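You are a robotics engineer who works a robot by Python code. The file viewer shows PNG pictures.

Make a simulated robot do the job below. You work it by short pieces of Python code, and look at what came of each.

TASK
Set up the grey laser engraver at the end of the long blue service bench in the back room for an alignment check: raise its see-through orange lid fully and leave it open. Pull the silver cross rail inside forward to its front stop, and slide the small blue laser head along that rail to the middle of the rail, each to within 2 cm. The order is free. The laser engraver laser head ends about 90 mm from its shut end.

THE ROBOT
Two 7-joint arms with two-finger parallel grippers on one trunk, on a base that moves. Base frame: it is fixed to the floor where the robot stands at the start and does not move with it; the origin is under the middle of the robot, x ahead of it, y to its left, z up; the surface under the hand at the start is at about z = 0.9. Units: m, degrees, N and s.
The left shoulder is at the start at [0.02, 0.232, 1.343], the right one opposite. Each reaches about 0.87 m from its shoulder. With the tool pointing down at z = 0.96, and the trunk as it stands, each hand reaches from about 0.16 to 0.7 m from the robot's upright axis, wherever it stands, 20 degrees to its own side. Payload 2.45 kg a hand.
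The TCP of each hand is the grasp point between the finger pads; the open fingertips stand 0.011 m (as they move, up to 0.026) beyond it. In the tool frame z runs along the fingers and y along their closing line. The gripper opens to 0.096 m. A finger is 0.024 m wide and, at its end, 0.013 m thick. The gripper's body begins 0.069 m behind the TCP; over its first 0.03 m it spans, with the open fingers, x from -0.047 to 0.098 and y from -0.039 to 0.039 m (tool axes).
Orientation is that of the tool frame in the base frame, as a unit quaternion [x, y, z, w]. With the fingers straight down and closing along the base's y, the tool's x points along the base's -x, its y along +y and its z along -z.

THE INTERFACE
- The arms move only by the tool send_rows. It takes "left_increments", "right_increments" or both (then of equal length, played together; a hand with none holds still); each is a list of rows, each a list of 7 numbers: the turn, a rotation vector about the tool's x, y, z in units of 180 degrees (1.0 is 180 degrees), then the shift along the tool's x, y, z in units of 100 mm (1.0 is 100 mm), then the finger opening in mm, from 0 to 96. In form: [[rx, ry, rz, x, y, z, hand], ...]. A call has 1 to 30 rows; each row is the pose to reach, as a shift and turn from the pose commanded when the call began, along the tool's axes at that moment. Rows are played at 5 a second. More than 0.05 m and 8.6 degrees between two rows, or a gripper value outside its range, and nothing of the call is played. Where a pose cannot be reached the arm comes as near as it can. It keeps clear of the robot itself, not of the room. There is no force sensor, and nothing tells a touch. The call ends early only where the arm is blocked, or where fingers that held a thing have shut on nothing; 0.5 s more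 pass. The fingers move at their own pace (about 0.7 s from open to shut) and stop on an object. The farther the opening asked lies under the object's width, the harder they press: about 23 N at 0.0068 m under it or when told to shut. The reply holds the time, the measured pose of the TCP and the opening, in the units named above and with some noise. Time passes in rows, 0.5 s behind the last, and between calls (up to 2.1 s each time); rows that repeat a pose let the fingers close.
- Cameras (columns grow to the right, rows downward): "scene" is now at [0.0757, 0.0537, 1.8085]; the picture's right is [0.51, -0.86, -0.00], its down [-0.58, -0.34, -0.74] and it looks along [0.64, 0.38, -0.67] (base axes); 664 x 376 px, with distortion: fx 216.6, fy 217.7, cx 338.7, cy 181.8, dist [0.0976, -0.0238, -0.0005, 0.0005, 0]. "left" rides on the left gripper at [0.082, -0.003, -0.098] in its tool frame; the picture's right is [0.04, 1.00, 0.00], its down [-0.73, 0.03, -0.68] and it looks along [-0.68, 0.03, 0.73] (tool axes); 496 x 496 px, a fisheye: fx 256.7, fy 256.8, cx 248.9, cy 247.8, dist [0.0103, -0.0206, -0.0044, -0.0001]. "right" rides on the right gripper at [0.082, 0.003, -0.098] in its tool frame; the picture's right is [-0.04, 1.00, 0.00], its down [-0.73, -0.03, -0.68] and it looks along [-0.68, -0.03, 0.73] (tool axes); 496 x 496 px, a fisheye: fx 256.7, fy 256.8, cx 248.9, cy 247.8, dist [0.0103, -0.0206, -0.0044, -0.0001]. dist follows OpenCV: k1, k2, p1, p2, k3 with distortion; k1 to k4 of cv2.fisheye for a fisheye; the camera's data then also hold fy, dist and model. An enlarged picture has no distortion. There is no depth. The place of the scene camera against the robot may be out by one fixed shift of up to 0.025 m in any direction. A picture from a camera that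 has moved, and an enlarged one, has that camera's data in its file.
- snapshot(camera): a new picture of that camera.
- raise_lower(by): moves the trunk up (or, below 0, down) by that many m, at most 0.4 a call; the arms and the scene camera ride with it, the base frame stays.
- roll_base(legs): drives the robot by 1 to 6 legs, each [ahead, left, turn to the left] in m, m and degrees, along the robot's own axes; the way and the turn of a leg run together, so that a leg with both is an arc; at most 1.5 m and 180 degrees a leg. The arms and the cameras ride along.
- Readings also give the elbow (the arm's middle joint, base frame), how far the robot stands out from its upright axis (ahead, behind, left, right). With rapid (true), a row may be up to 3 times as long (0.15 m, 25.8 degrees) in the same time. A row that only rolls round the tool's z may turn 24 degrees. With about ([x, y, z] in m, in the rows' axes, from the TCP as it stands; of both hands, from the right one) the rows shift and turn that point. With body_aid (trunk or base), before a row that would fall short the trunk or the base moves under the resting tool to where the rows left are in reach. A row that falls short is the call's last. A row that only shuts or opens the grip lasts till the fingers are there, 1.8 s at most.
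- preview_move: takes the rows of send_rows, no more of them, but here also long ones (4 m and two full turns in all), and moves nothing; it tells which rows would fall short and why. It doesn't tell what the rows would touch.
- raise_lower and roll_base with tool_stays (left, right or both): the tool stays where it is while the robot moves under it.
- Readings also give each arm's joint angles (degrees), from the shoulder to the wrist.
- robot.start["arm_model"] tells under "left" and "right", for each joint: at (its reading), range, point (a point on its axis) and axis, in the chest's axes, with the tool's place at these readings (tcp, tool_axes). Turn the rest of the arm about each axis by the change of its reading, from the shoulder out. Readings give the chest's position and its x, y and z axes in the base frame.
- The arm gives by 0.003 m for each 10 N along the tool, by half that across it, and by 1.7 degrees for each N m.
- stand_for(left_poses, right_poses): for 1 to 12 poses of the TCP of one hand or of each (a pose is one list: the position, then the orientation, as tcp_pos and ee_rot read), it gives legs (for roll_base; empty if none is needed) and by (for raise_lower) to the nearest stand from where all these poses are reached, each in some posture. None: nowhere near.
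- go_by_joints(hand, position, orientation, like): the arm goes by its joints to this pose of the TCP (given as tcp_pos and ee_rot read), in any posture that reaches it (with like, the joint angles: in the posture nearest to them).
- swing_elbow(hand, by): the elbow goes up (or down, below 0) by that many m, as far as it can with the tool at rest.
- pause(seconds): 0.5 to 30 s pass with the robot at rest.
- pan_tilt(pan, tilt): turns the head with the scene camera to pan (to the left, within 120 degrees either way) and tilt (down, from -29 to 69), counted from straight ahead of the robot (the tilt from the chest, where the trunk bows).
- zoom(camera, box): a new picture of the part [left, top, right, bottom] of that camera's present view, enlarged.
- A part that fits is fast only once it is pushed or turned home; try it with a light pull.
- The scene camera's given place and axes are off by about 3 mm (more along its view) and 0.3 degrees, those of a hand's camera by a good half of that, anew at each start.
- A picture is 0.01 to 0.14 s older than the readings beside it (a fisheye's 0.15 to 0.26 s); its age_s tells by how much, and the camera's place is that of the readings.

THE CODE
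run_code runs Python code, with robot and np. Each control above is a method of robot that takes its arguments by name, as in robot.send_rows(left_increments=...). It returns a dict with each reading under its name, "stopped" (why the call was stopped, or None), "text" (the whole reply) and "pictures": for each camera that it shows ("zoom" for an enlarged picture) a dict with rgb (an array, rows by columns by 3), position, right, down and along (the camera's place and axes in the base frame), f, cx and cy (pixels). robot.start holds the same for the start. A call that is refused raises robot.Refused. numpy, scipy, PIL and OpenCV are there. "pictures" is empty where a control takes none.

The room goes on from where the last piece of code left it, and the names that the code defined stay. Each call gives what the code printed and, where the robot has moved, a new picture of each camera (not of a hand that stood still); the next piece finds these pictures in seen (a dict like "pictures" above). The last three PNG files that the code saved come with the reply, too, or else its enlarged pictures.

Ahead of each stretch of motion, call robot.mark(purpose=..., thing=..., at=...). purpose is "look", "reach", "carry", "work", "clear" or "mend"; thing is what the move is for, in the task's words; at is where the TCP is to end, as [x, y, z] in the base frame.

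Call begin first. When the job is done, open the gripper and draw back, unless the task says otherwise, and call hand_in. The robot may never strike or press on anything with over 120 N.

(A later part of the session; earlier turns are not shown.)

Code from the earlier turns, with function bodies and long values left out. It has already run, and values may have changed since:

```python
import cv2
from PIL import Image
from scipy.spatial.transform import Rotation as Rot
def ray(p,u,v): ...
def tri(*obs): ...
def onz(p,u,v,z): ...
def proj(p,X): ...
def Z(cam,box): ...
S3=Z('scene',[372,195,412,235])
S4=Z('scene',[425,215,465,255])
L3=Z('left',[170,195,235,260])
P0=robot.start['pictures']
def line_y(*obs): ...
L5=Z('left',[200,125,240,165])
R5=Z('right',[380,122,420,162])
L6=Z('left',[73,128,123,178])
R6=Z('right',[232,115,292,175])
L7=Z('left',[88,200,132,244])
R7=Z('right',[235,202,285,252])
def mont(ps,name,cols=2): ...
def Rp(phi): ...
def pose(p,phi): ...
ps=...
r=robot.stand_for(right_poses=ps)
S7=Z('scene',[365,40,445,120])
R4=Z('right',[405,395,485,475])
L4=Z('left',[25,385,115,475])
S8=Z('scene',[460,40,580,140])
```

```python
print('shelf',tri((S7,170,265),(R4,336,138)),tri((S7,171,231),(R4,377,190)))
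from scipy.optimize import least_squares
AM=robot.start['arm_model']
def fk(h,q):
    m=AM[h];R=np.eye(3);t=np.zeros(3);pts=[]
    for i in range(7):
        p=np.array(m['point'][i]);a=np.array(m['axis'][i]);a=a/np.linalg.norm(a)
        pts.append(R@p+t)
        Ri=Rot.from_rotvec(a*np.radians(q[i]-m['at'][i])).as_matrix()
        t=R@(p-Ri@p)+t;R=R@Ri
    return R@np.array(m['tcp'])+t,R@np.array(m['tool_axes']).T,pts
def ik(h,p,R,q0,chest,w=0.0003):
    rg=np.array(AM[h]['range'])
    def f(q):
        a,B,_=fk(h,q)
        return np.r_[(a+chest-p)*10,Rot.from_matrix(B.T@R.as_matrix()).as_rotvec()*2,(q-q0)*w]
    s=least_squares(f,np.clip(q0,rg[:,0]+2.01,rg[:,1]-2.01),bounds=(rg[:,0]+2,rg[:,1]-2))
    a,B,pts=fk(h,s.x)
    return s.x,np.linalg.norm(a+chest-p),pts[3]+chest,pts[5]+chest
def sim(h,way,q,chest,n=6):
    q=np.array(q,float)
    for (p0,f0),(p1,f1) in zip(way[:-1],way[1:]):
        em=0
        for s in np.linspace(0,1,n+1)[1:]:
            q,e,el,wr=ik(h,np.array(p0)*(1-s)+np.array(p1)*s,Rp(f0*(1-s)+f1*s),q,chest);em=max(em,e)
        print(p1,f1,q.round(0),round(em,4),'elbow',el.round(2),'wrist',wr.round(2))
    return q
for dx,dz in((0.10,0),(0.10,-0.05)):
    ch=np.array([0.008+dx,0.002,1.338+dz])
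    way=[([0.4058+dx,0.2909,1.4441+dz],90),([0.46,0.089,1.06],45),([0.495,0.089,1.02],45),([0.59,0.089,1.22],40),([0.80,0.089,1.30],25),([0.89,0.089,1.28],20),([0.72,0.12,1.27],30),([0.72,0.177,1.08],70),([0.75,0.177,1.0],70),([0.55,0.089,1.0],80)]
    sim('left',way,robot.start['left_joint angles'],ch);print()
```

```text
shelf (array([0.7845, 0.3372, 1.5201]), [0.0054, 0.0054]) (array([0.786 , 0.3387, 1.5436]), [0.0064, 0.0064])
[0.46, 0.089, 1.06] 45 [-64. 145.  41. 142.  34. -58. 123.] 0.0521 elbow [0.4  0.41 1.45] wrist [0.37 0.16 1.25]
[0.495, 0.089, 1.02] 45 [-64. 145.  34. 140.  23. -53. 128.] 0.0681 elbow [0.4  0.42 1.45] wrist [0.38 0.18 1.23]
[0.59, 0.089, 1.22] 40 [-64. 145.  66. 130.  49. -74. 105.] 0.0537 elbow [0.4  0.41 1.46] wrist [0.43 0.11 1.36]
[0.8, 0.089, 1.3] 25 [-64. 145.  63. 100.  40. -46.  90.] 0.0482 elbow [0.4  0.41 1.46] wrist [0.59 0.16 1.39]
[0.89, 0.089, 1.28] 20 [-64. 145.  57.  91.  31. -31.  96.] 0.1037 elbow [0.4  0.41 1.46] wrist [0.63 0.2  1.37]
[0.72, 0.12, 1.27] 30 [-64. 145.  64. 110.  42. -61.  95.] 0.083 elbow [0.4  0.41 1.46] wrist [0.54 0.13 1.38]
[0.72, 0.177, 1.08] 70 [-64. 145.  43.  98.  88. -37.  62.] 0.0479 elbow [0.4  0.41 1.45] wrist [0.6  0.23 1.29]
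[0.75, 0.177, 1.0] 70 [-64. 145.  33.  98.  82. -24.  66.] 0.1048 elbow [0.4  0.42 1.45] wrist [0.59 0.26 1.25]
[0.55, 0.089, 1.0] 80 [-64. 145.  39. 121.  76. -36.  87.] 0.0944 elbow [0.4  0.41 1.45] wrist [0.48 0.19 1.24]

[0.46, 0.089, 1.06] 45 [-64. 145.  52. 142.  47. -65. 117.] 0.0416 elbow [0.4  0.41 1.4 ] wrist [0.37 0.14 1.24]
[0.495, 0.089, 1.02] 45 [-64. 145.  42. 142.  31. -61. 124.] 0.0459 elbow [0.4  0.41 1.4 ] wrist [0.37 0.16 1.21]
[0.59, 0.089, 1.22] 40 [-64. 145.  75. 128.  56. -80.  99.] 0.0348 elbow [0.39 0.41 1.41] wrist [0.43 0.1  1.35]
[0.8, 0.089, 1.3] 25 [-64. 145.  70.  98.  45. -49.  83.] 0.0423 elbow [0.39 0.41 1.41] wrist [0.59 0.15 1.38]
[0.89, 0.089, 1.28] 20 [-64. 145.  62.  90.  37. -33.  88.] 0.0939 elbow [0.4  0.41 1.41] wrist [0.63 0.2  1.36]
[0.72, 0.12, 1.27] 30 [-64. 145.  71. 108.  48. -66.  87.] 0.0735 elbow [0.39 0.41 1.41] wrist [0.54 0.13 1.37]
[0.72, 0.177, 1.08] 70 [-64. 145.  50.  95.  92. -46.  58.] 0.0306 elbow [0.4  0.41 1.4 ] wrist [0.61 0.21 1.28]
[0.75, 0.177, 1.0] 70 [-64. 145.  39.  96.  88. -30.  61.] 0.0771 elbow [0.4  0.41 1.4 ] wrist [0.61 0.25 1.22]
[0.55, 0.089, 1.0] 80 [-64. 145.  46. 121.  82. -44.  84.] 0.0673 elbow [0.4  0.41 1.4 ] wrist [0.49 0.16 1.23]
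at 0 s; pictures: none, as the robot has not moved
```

```python
for dx,dy,dz in((0.11,0.09,0),(0.11,0.09,-0.08),(0.11,0.0,0)):
    ch=np.array([0.008+dx,0.002+dy,1.338+dz])
    way=[([0.4382+dx,-0.1103+dy,1.4123+dz],90),([0.46,0.089,1.06],45),([0.495,0.089,1.02],45),([0.59,0.089,1.22],40),([0.80,0.089,1.30],25),([0.89,0.089,1.28],20),([0.72,0.12,1.27],30),([0.72,0.177,1.08],70),([0.75,0.177,1.0],70),([0.55,0.089,1.0],80)]
    sim('right',way,robot.start['right_joint angles'],ch);print()
L8=Z('left',[200,0,320,100]);R8=Z('right',[280,0,440,110]);S9=Z('scene',[230,256,400,376])
mont([L8,R8],'a.png');mont([S9],'b.png',1)
```

```text
[0.46, 0.089, 1.06] 45 [  84.   10. -114.  133. -147.  104.  -53.] 0.0 elbow [ 0.47 -0.17  1.29] wrist [0.31 0.09 1.21]
[0.495, 0.089, 1.02] 45 [  82.   11. -118.  125. -152.   96.  -56.] 0.0 elbow [ 0.47 -0.18  1.28] wrist [0.35 0.09 1.17]
[0.59, 0.089, 1.22] 40 [ 102.   19.  -99.  121. -131.   91.  -75.] 0.0 elbow [ 0.46 -0.22  1.41] wrist [0.43 0.09 1.35]
[0.8, 0.089, 1.3] 25 [ 104.   13. -101.   83. -141.   67.  -94.] 0.0 elbow [ 0.47 -0.19  1.41] wrist [0.61 0.09 1.39]
[0.89, 0.089, 1.28] 20 [  98.    4. -103.   57. -146.   52.  -98.] 0.0 elbow [ 0.48 -0.14  1.38] wrist [0.7  0.09 1.35]
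[0.72, 0.12, 1.27] 30 [ 104.   12. -101.   96. -138.   79.  -86.] 0.0 elbow [ 0.47 -0.19  1.41] wrist [0.54 0.12 1.37]
[0.72, 0.177, 1.08] 70 [  86.   -5.  -96.   57. -109.   74. -115.] 0.0 elbow [ 0.47 -0.08  1.31] wrist [0.65 0.18 1.27]
[0.75, 0.177, 1.0] 70 [  77.  -13.  -97.   34. -110.   65. -126.] 0.0 elbow [ 0.45 -0.03  1.26] wrist [0.68 0.18 1.19]
[0.55, 0.089, 1.0] 80 [  80.   18. -101.  101. -113.   78.  -92.] 0.0 elbow [ 0.46 -0.22  1.27] wrist [0.51 0.09 1.2 ]

[0.46, 0.089, 1.06] 45 [  95.   10. -105.  137. -133.  105.  -54.] 0.0 elbow [ 0.48 -0.17  1.28] wrist [0.31 0.09 1.21]
[0.495, 0.089, 1.02] 45 [  92.   12. -111.  131. -140.   98.  -57.] 0.0 elbow [ 0.47 -0.19  1.26] wrist [0.35 0.09 1.17]
[0.59, 0.089, 1.22] 40 [ 110.   20.  -93.  119. -121.   92.  -81.] 0.0 elbow [ 0.45 -0.23  1.37] wrist [0.43 0.09 1.35]
[0.8, 0.089, 1.3] 25 [ 109.   13.  -97.   79. -133.   69. -102.] 0.0 elbow [ 0.46 -0.19  1.37] wrist [0.61 0.09 1.39]
[0.89, 0.089, 1.28] 20 [ 103.    4.  -99.   54. -138.   53. -108.] 0.0 elbow [ 0.47 -0.13  1.33] wrist [0.7  0.09 1.35]
[0.72, 0.12, 1.27] 30 [ 110.   12.  -96.   93. -130.   80.  -94.] 0.0 elbow [ 0.45 -0.19  1.37] wrist [0.54 0.12 1.37]
[0.72, 0.177, 1.08] 70 [  93.   -4.  -92.   58. -104.   80. -117.] 0.0 elbow [ 0.47 -0.09  1.27] wrist [0.65 0.18 1.27]
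[0.75, 0.177, 1.0] 70 [  85.   -9.  -95.   44. -107.   72. -123.] 0.0 elbow [ 0.47 -0.06  1.23] wrist [0.68 0.18 1.19]
[0.55, 0.089, 1.0] 80 [  87.   19.  -96.  105. -105.   84.  -92.] 0.0 elbow [ 0.47 -0.22  1.24] wrist [0.51 0.09 1.2 ]

[0.46, 0.089, 1.06] 45 [  88.   -6. -113.  118. -138.  100.  -50.] 0.0 elbow [ 0.47 -0.17  1.31] wrist [0.31 0.09 1.21]
[0.495, 0.089, 1.02] 45 [  85.   -5. -118.  111. -143.   93.  -52.] 0.0 elbow [ 0.47 -0.17  1.3 ] wrist [0.35 0.09 1.17]
[0.59, 0.089, 1.22] 40 [ 104.    3. -100.  108. -127.   91.  -72.] 0.0 elbow [ 0.47 -0.22  1.42] wrist [0.43 0.09 1.35]
[0.8, 0.089, 1.3] 25 [ 104.   -2. -104.   69. -137.   67.  -93.] 0.0 elbow [ 0.47 -0.19  1.42] wrist [0.61 0.09 1.39]
[0.89, 0.089, 1.28] 20 [  96.  -14. -106.   35. -139.   48. -102.] 0.0 elbow [ 0.46 -0.12  1.37] wrist [0.7  0.09 1.35]
[0.72, 0.12, 1.27] 30 [ 105.   -3. -102.   82. -134.   77.  -85.] 0.0 elbow [ 0.46 -0.19  1.42] wrist [0.54 0.12 1.37]
[0.72, 0.177, 1.08] 70 [  82.  -21.  -90.   35. -113.   73. -121.] 0.0073 elbow [ 0.44 -0.08  1.3 ] wrist [0.64 0.17 1.27]
[0.75, 0.177, 1.0] 70 [  74.  -21.  -90.   29. -120.   62. -124.] 0.0245 elbow [ 0.43 -0.08  1.25] wrist [0.65 0.14 1.19]
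[0.55, 0.089, 1.0] 80 [  72.    4.  -92.   88. -118.   86.  -94.] 0.0079 elbow [ 0.46 -0.22  1.23] wrist [0.51 0.09 1.2 ]
at 0 s; pictures: a.png, b.png
```

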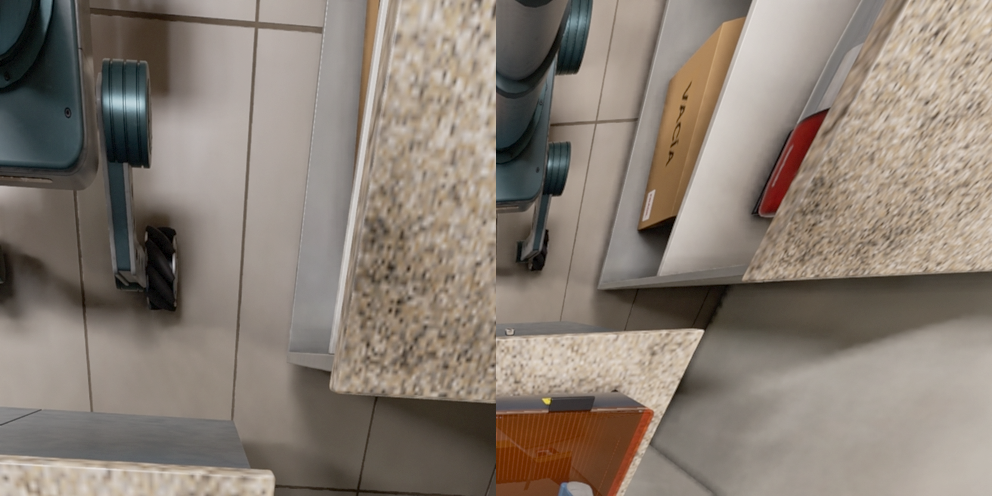

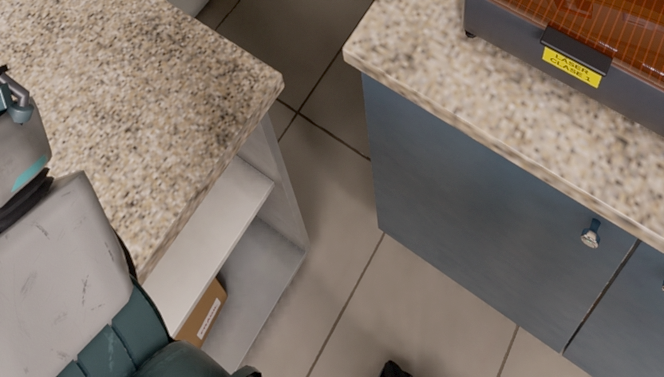

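```python
print('wheel front',onz(L8,165,310,0.06),'wheel side',onz(L8,180,270,0.06))
print('hub',tri((L8,151,160),(R8,66,192)),tri((L8,149,62),(R8,74,143)))
print('side table foot',tri((L8,290,362),(R8,103,289),(S9,305,255)))
print('side table top corner',tri((L8,334,391),(R8,249,281),(S9,283,75)))
print('cabinet foot',onz(S9,378,228,0.0),onz(L8,233,421,0.0))
print('side table edge',onz(L8,395,0,0.89),onz(L8,328,0,0.0))
```

```text
wheel front [0.2766 0.2015 0.06  ] wheel side [0.2219 0.2304 0.06  ]
hub (array([0.1321, 0.197 , 0.2966]), [0.0011, 0.0011]) (array([0.0527, 0.1976, 0.3063]), [0.0021, 0.0021])
side table foot (array([0.3408, 0.453 , 0.0883]), [0.0008, 0.0063, 0.007])
side table top corner (array([0.3542, 0.405 , 0.8833]), [0.0034, 0.0035, 0.005])
cabinet foot [0.4684 0.3621 0.    ] [0.4465 0.3491 0.    ]
side table edge [0.1493 0.4063 0.89  ] [-0.0866  0.4616  0.    ]
at 0 s; pictures: none, as the robot has not moved
```

```python
robot.mark(purpose='reach',thing='orange lid of the laser engraver',at=[0.538,-0.010,1.412])
st=robot.roll_base(legs=[[0.10,0.10,0.0]]);print(st['text'])
```

```text
time: 1.9
left_tcp_pos: [0.5071, 0.3933, 1.4452]
left_ee_rot: [-0.001, 1.0, -0.002, -0.002]
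left_grip_width: 0.096
left_joint angles: [-28.5, 132.7, 58.0, 94.0, 129.4, -104.4, 40.3]
left_elbow: [0.2571, 0.5695, 1.5559]
right_tcp_pos: [0.5396, -0.007, 1.4139]
right_ee_rot: [-0.001, 1.0, -0.002, -0.001]
right_grip_width: 0.0963
right_joint angles: [114.4, 27.7, -76.0, 89.2, -67.0, 114.4, -110.8]
right_elbow: [0.4059, -0.2655, 1.4802]
trunk travel left (down, up): [-0.51, 0.057]
robot x, y, heading: [0.104, 0.1049, 0.0]
stands out: [0.488, 0.295, 0.55, 0.438]
chest position: [0.1056, 0.1048, 1.3425]
chest axes: [[1.0, 0.0003, -0.0056], [-0.0003, 1.0, -0.0018], [0.0056, 0.0018, 1.0]]
head pan, tilt: [30.4, 41.8]
at 2 s; pictures: scene, right, left
```

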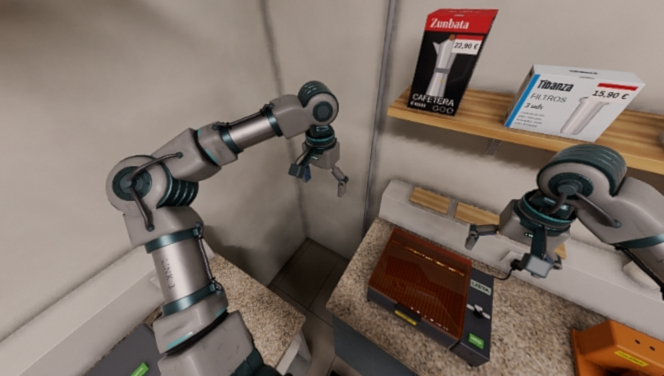

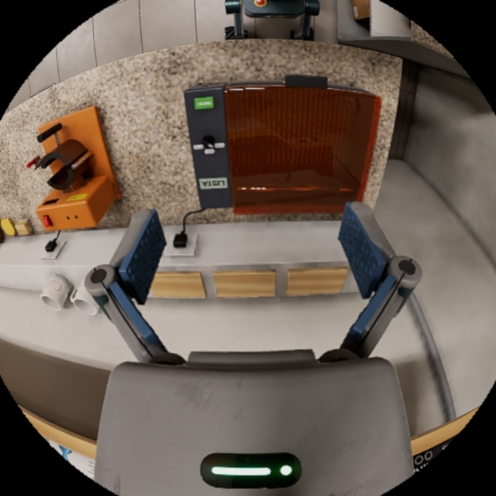

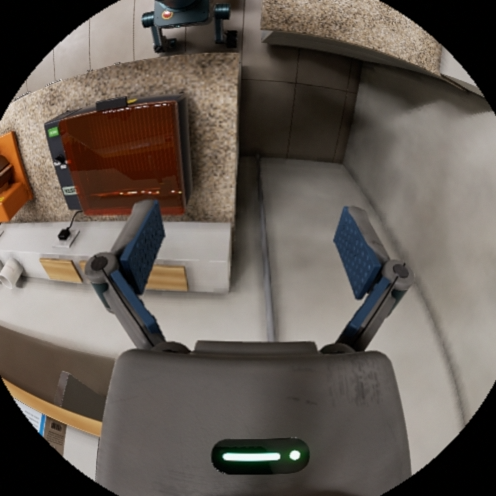

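```python
from scipy.spatial.transform import Slerp
cmd={'p':np.array(st['right_tcp_pos']),'R':Rot.from_quat(st['right_ee_rot']),'g':96.}
def rows_of(poses):
    return [list(map(float,np.r_[(cmd['R'].inv()*R).as_rotvec()/np.pi,cmd['R'].inv().apply(np.array(p)-cmd['p'])*10,g])) for p,R,g in poses]
def curve(ctrl,R1,g1,n,ease=True):
    # Bezier from the commanded pose through control points
    P=[cmd['p']]+[np.array(c,float) for c in ctrl];sl=Slerp([0,1],Rot.concatenate([cmd['R'],R1]));out=[]
    for i in range(1,n+1):
        t=i/n;s=(0.4*t+0.6*(3*t*t-2*t**3)) if ease else t;s=min(s,1.0)
        Q=list(P)
        while len(Q)>1: Q=[a*(1-s)+b*s for a,b in zip(Q[:-1],Q[1:])]
        out.append((Q[0],sl(s),cmd['g']*(1-s)+g1*s))
    return out
def prev(poses): print(robot.preview_move(right_increments=rows_of(poses))['text'])
def go(poses):
    global st
    st=robot.send_rows(right_increments=rows_of(poses))
    cmd['p'],cmd['R'],cmd['g']=np.array(poses[-1][0]),poses[-1][1],poses[-1][2]
    print('stopped',st['stopped'],'t',st['time'],'tcp',st['right_tcp_pos'],'err mm',((np.array(st['right_tcp_pos'])-cmd['p'])*1000).round(1),'rot err',np.degrees((Rot.from_quat(st['right_ee_rot'])*cmd['R'].inv()).as_rotvec()).round(2),'grip',st['right_grip_width'],st['right_joint angles'],'elbow',st['right_elbow'])
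    if st['stopped']: print(st['text'])
    return st
R10=Z('right',[275,50,335,110])
print(proj(R10,[0.495,0.0488,1.0165]),proj(R10,[0.4953,0.1291,1.0171]))
Pv=np.array([0.499,0.089,1.015]);zt=Rp(40).apply([0,0,1])
pre=Pv-0.0545*zt
path=curve([[0.46,0.089,1.16],pre],Rp(40),96,14)
prev(path)
R11=Z('right',[220,160,380,230])
mont([R10,R11],'a.png')
```

```text
[ 88.89862453 260.93636776] [328.8707266 250.6072104]
every row is in reach
at 2 s; pictures: scene, a.png
```

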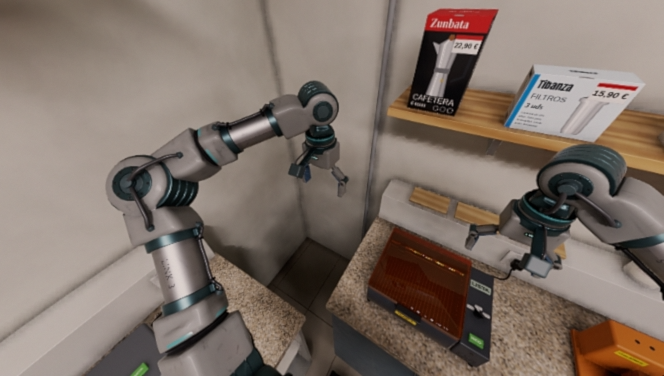

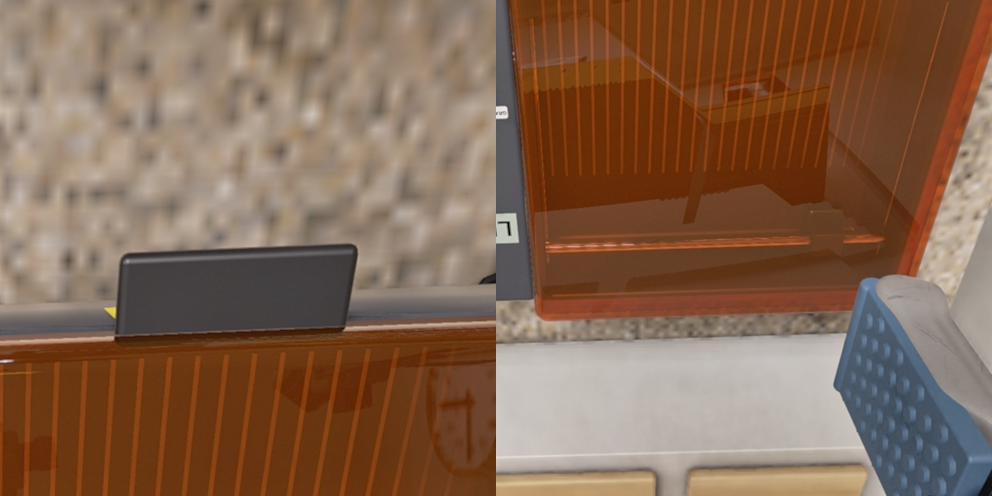

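```python
L10=Z('left',[85,75,145,135]);S10=Z('scene',[385,292,430,337])
s=robot.snapshot(camera='right');print(s['text'])
print(R10['position'],seen['right']['position'])
for X in ([0.495,0.0488,1.0165],[0.4953,0.1291,1.0171]): print(proj(L10,X),proj(S10,X))
print(onz(R10,120,259,1.017),onz(R10,357,249,1.017))
mont([L10],'a.png',1);mont([S10],'b.png',1)
```

```text
taken
[ 0.4597 -0.0023  1.5099] [ 0.4597 -0.0023  1.5099]
[132.90840654 239.93216833] [448.05895965 281.97149306]
[328.65347249 251.19521256] [233.92304026 156.79913   ]
[0.4949 0.0592 1.017 ] [0.4953 0.1384 1.017 ]
at 2 s; pictures: a.png, b.png
```

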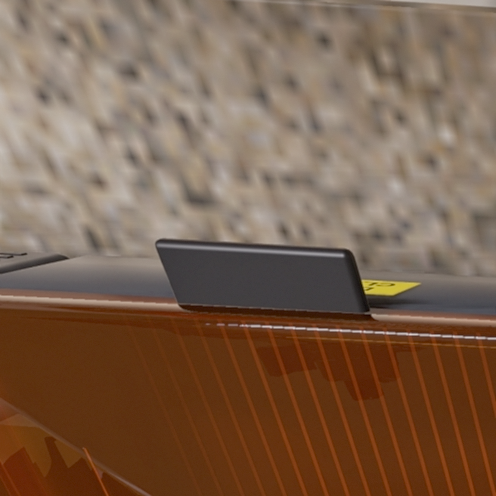

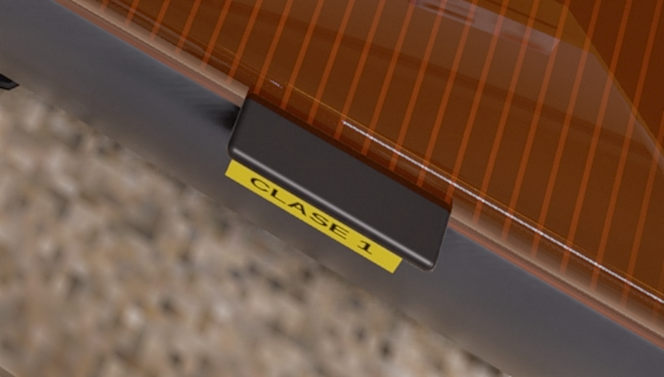

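```python
Pv=np.array([0.499,0.091,1.015]);pre=Pv-0.0545*zt
robot.mark(purpose='reach',thing='tab of the orange lid',at=list(map(float,pre)))
go(curve([[0.46,0.091,1.16],pre],Rp(40),96,14));print(st['text'])
```

```text
stopped None t 5.8 tcp [0.4553, 0.0902, 1.0493] err mm [-2.  -0.8 -0.7] rot err [ 0.21 -0.05  0.1 ] grip 0.0963 [91.4, 5.0, -125.1, 133.0, -149.6, 101.1, -41.9] elbow [0.4685, -0.1372, 1.3323]
time: 5.8
left_tcp_pos: [0.5067, 0.3933, 1.4443]
left_ee_rot: [-0.001, 1.0, -0.001, -0.002]
left_grip_width: 0.096
left_joint angles: [-28.6, 133.0, 58.0, 93.9, 129.4, -104.3, 40.3]
left_elbow: [0.2566, 0.5659, 1.558]
right_tcp_pos: [0.4553, 0.0902, 1.0493]
right_ee_rot: [0.0, 0.906, 0.002, 0.423]
right_grip_width: 0.0963
right_joint angles: [91.4, 5.0, -125.1, 133.0, -149.6, 101.1, -41.9]
right_elbow: [0.4685, -0.1372, 1.3323]
right joints allow a turn about the tool's z of: [230.0, -160.0]
trunk travel left (down, up): [-0.51, 0.057]
robot x, y, heading: [0.104, 0.1052, 0.0]
stands out: [0.46, 0.296, 0.549, 0.317]
chest position: [0.1048, 0.1044, 1.3427]
chest axes: [[1.0, 0.0003, -0.0048], [-0.0003, 1.0, -0.002], [0.0048, 0.002, 1.0]]
head pan, tilt: [30.4, 41.8]
at 6 s; pictures: scene, right
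```

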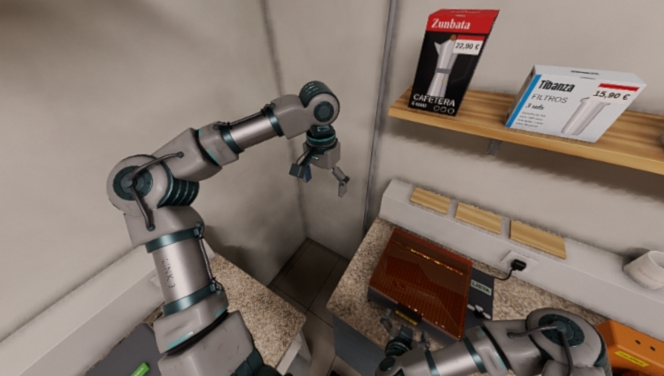

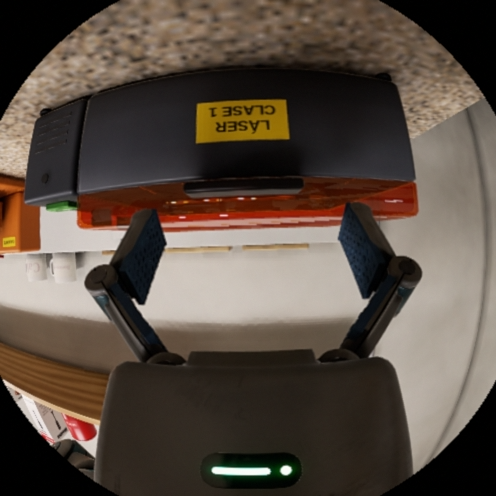

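```python
R12=Z('right',[165,85,325,245]);S12=Z('scene',[372,295,442,355]);L12=Z('left',[80,65,150,135])
def onx(p,u,v,x):
    o,d=ray(p,u,v);return (o+d*(x-o[0])/d[0]).round(4)
def ony(p,u,v,y):
    o,d=ray(p,u,v);return (o+d*(y-o[1])/d[1]).round(4)
def big(p,name,k=2,pts=(),gam=0.65):
    a=(255*(p['rgb']/255.)**gam).astype(np.uint8);a=cv2.resize(a,None,fx=k,fy=k,interpolation=cv2.INTER_CUBIC)
    for X in pts:
        u,v=proj(p,X);cv2.drawMarker(a,(int(round((u+.5)*k-.5)),int(round((v+.5)*k-.5))),(0,255,0),cv2.MARKER_CROSS,10,1)
    Image.fromarray(a).save(name)
T=[[0.495,0.0488,1.0165],[0.4953,0.1291,1.0171],[0.5148,0.054,0.944],[0.5148,0.124,0.944]]
big(R12,'a.png',2,T);big(S12,'b.png',2,T);big(L12,'c.png',2,T)
print(R12['position'])
```

```text
[0.3284 0.093  1.0494]
at 6 s; pictures: a.png, b.png, c.png
```

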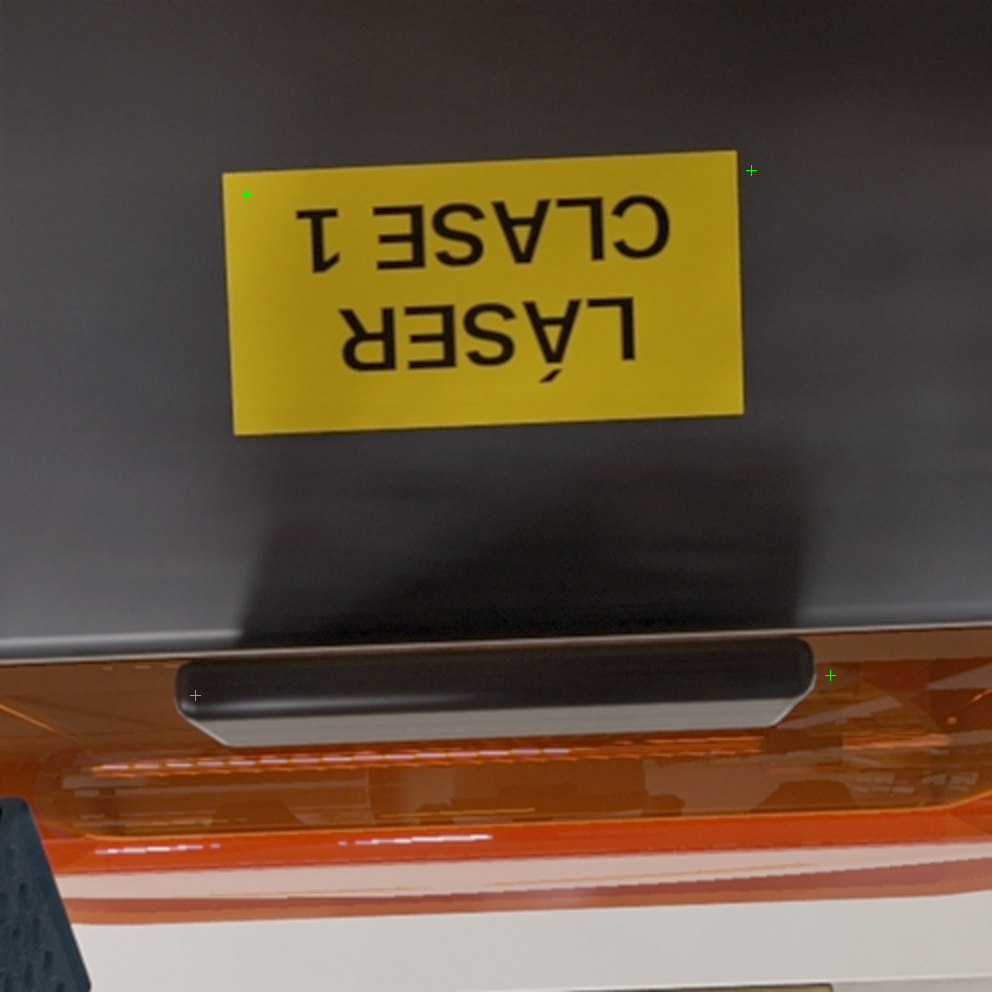

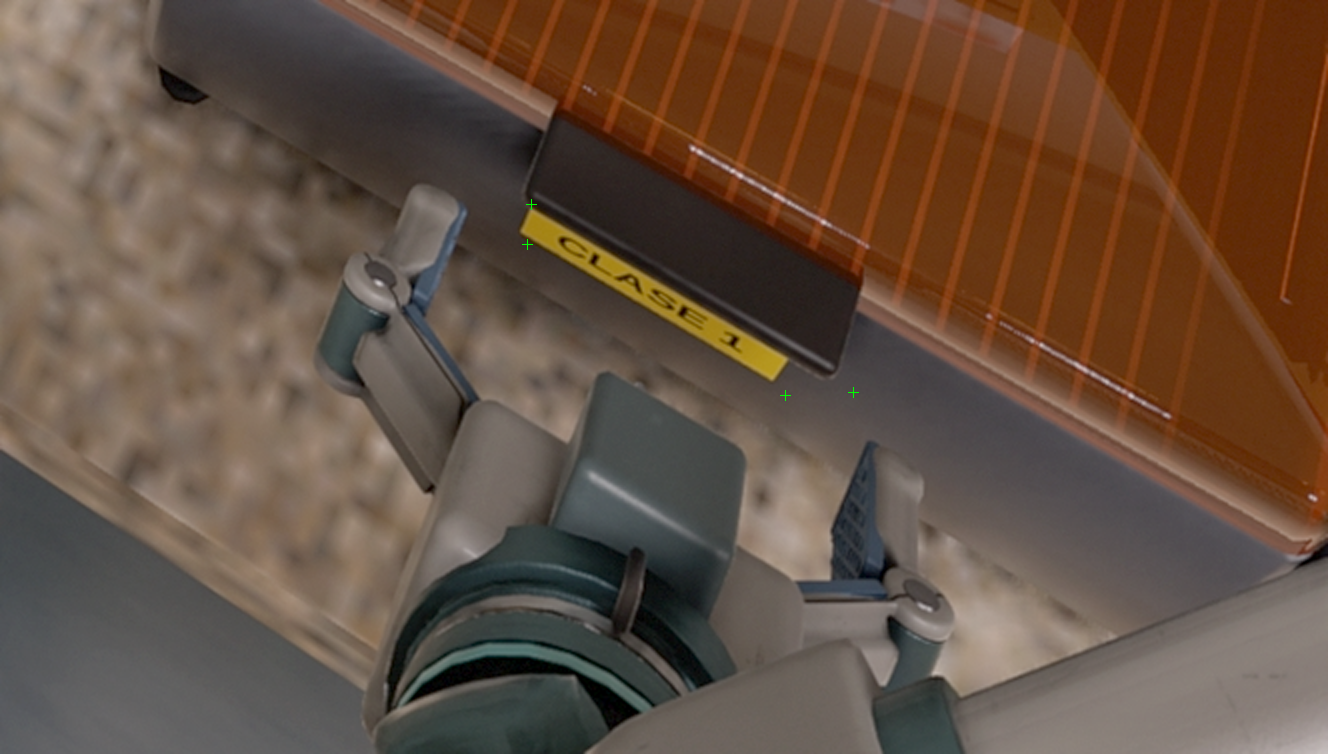

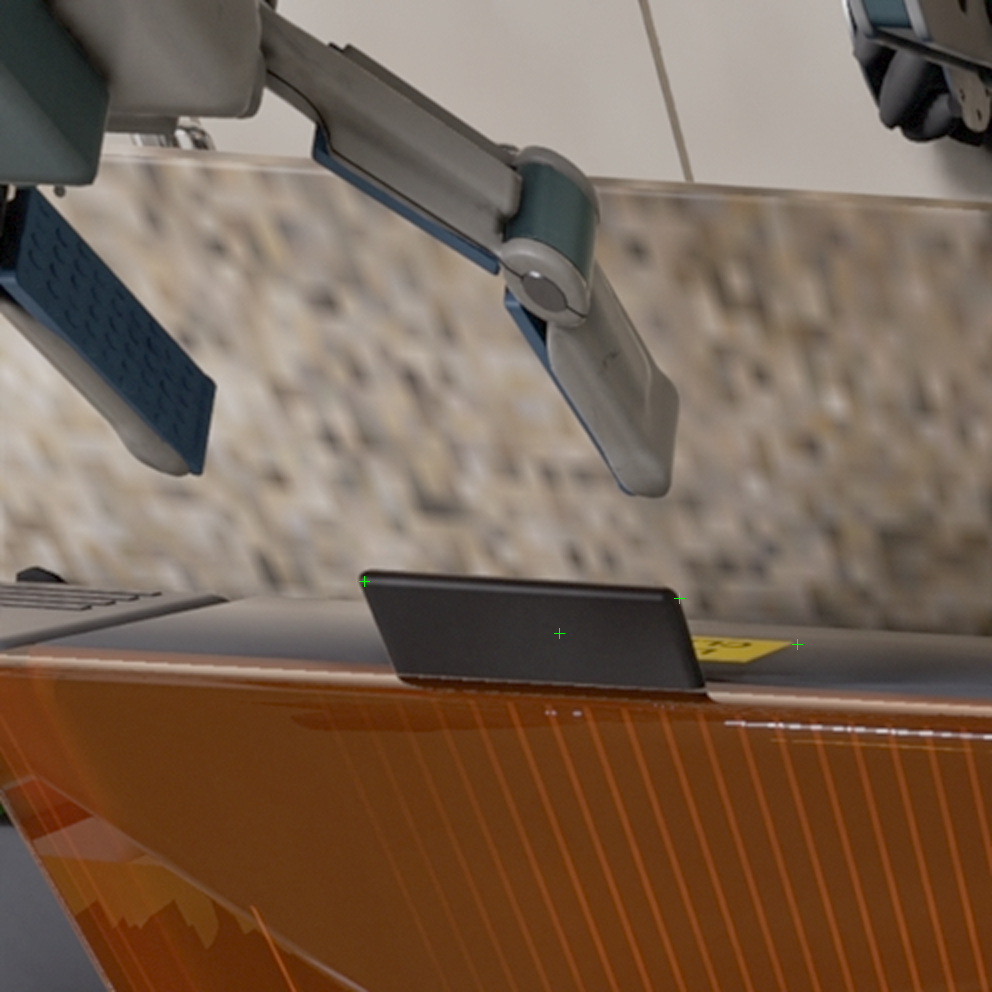

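```python
print('ends',onx(R12,177/2,690/2,0.4955),onx(R12,815/2,665/2,0.4955))
print('bottom/top',onx(R12,496/2,651/2,0.4935),onx(R12,496/2,708/2,0.495),'back top',onx(R12,496/2,736/2,0.515),'body top',onx(R12,50,657/2,0.517))
print(tri((R12,178/2,703/2),(L12,361/2,578/2)),tri((R12,814/2,680/2),(L12,679/2,596/2)))
print('label',tri((R12,737/2,151/2),(L12,789/2,641/2)))
pr=seen['right'];tp=np.array(st['right_tcp_pos']);Rt=Rot.from_quat(st['right_ee_rot'])
for sy in(-1,1):
    for sx in(1,-1): print(proj(pr,tp+Rt.apply([0.011*sx,0.048*sy,0.011])).round(1),end=' ')
Ra=Z('right',[120,170,390,320]);big(Ra,'a.png',2,[tp+Rt.apply([0.011*sx,0.048*sy,0.011]) for sx in(1,-1) for sy in (1,-1)])
H=np.array([0.795,0.087,1.008])
def lidpt(P,th,H): return H+Rot.from_euler('y',th,degrees=True).apply(P-H)
Pv=np.array([0.499,0.087,1.0145])
arc=[(Pv-0.0095*zt,Rp(40),96)]
for th in range(10,116,7):
    ph=40-10*th/110;arc.append((lidpt(Pv,th,H)-0.0095*Rp(ph).apply([0,0,1]),Rp(ph),76))
prev(arc);print(arc[-1][0])
```

```text
ends [0.4955 0.0465 1.0158] [0.4955 0.1273 1.0158]
bottom/top [0.4935 0.0873 1.0129] [0.495  0.087  1.0197] back top [0.515  0.0862 1.0201] body top [0.517  0.0296 1.0064]
(array([0.4943, 0.0477, 1.0172]), [0.001, 0.001]) (array([0.4953, 0.1282, 1.0171]), [0.0012, 0.0012])
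label (array([0.5143, 0.1217, 0.9421]), [0.0005, 0.0005])
[157.1 209.2] [166.8 240.5] [340.6 203.1] [333.8 235.5] every row is in reach
[0.91772134 0.087      1.27820467]
at 6 s; pictures: scene, a.png
```

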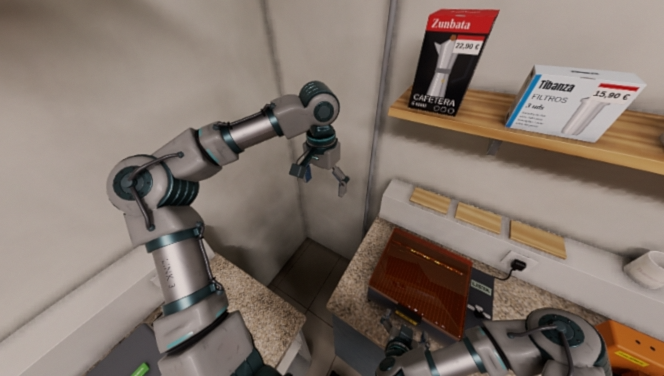

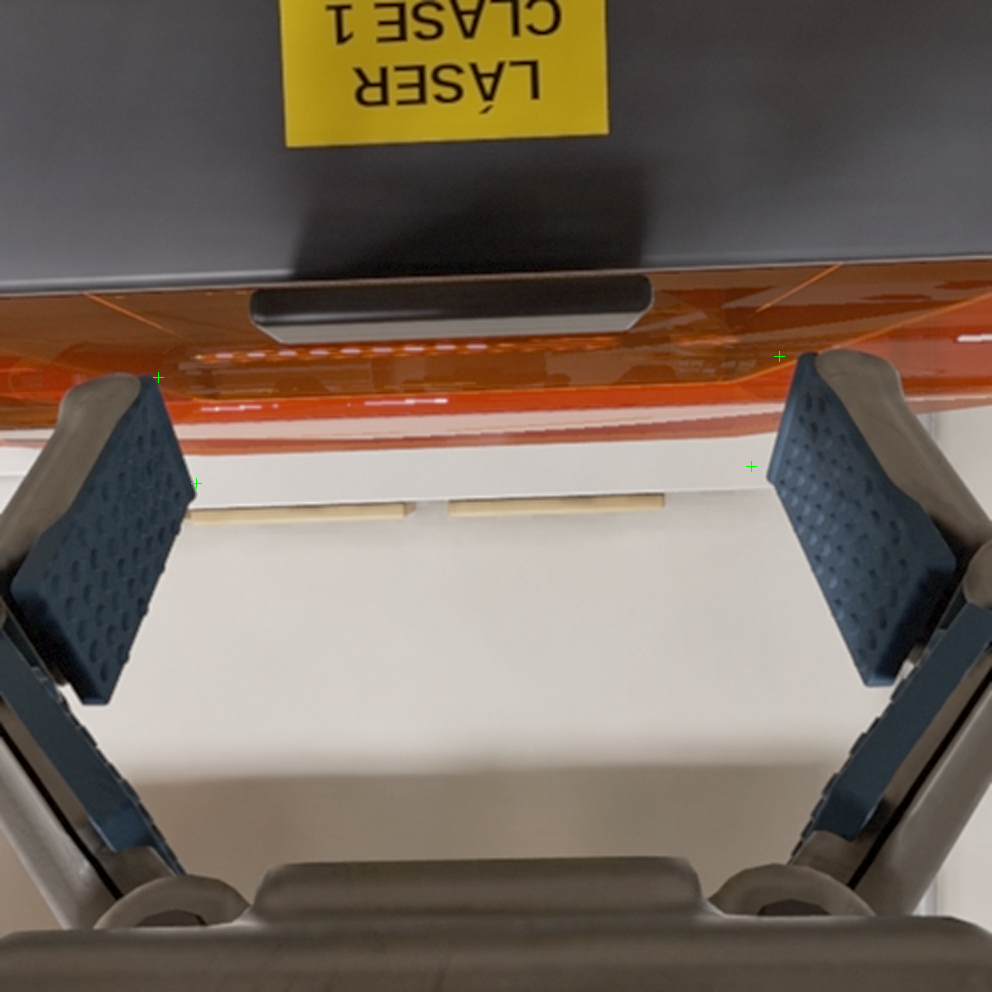

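```python
cmd['p']=np.array(st['right_tcp_pos']);cmd['R']=Rot.from_quat(st['right_ee_rot'])
Pv=np.array([0.499,0.0865,1.016]);G=Pv-0.0095*zt
robot.mark(purpose='reach',thing='tab of the orange lid',at=list(map(float,G)))
go(curve([G],Rp(40),96,4)+[(G,Rp(40),75)])
R13=Z('right',[130,130,370,330]);S13=Z('scene',[378,295,438,345]);L13=Z('left',[80,70,145,135])
big(R13,'a.png',2);big(S13,'b.png',2);big(L13,'c.png',2)
```

```text
stopped None t 8.1 tcp [0.4922, 0.0867, 1.022] err mm [ 0.5  0.2 -0.1] rot err [ 0.04  0.2  -0.36] grip 0.0799 [90.6, 6.7, -128.0, 126.0, -152.5, 93.8, -44.3] elbow [0.4651, -0.1486, 1.3278]
at 8 s; pictures: scene, right, a.png, b.png, c.png
```

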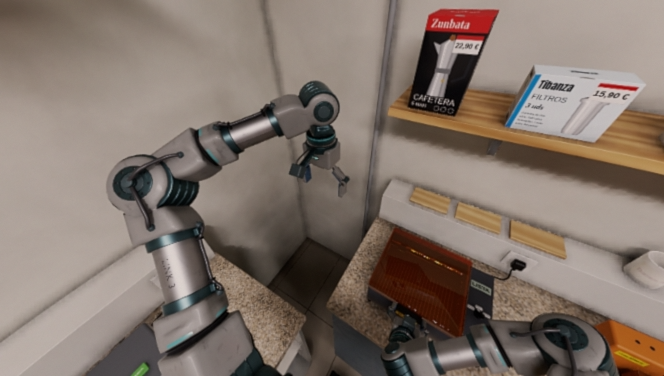

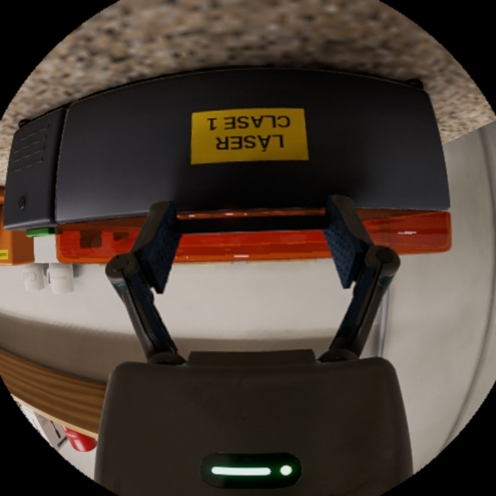

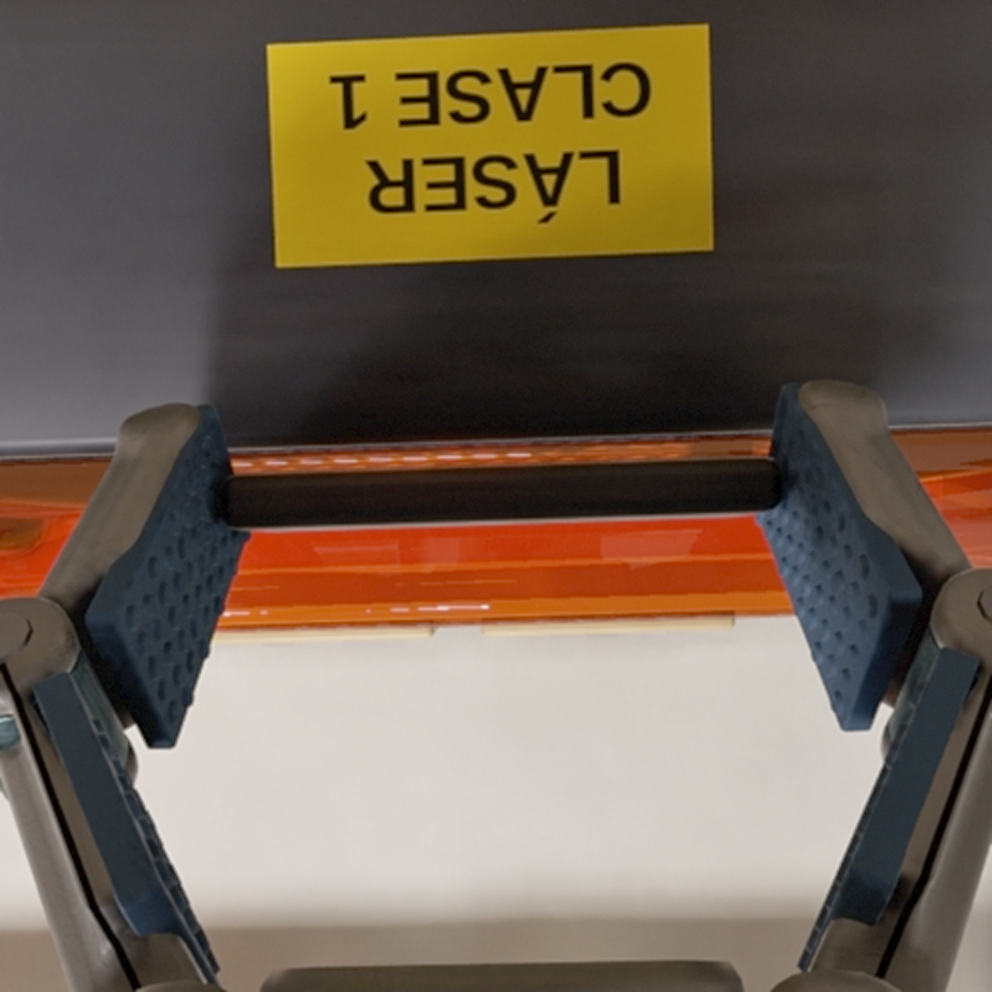

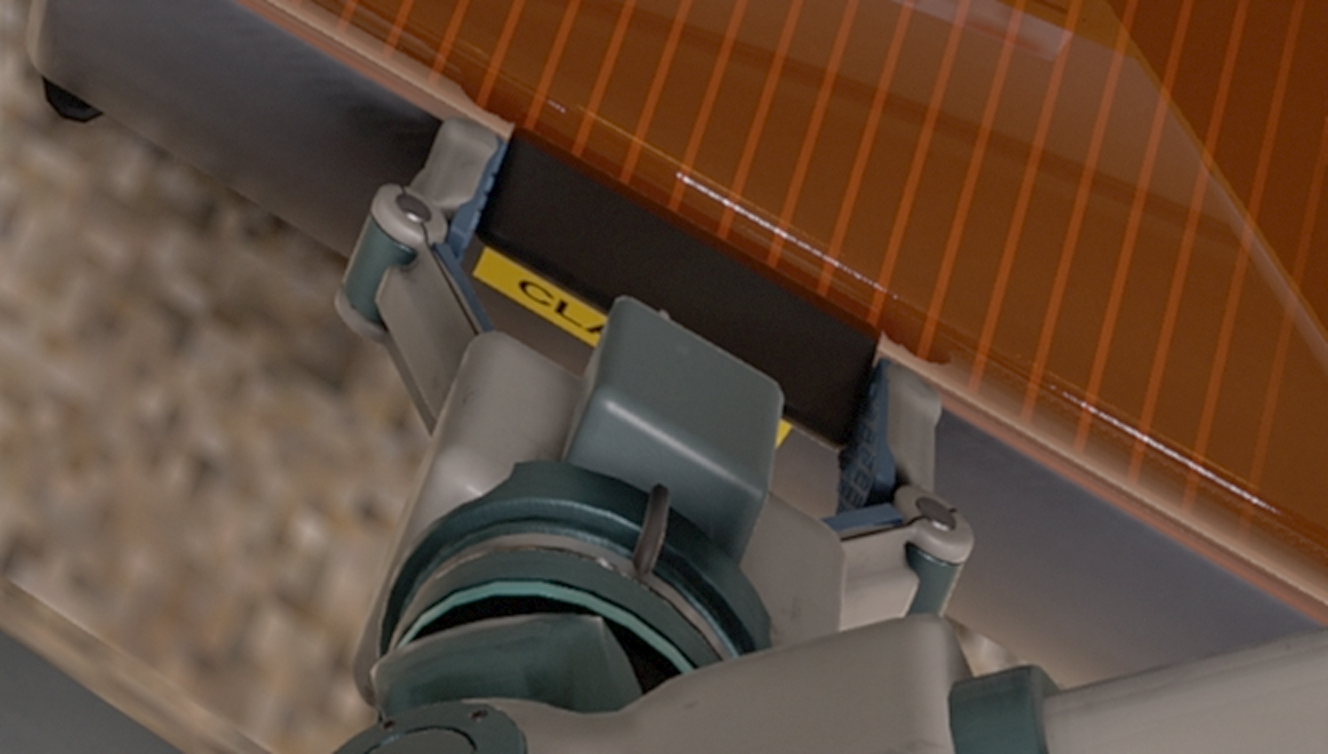

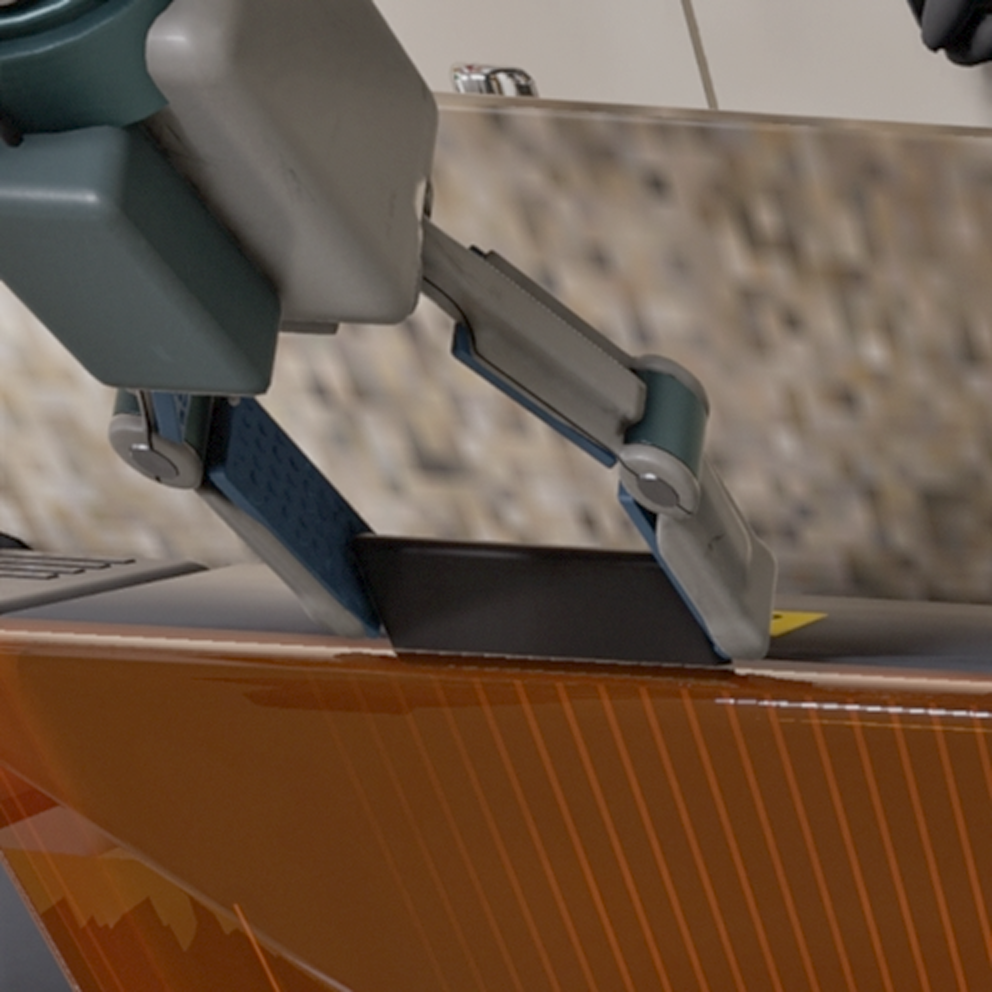

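```python
H=np.array([0.795,0.0865,1.011])
def lidpose(th,P=None,Hh=None,g=75):
    ph=40-10*max(0,th-35)/75
    return (lidpt(Pv if P is None else P,th,H if Hh is None else Hh)-0.0095*Rp(ph).apply([0,0,1]),Rp(ph),g)
ps=[lidpose(t) for t in (2,5,9,14,19,24,29,33,35)]
robot.mark(purpose='work',thing='orange lid',at=list(map(float,ps[-1][0])))
go(ps)
R14=Z('right',[130,130,370,330]);S14=Z('scene',[355,205,505,355]);L14=Z('left',[40,75,200,235])
big(R14,'a.png',2);big(S14,'b.png',2);big(L14,'c.png',2)
```

```text
stopped None t 10.2 tcp [0.5489, 0.087, 1.1901] err mm [ 0.8  0.5 -0.9] rot err [0.42 0.46 0.45] grip 0.0799 [109.9, 17.8, -110.9, 129.0, -131.2, 86.4, -62.0] elbow [0.4408, -0.2069, 1.4475]
at 10 s; pictures: scene, right, a.png, b.png, c.png
```

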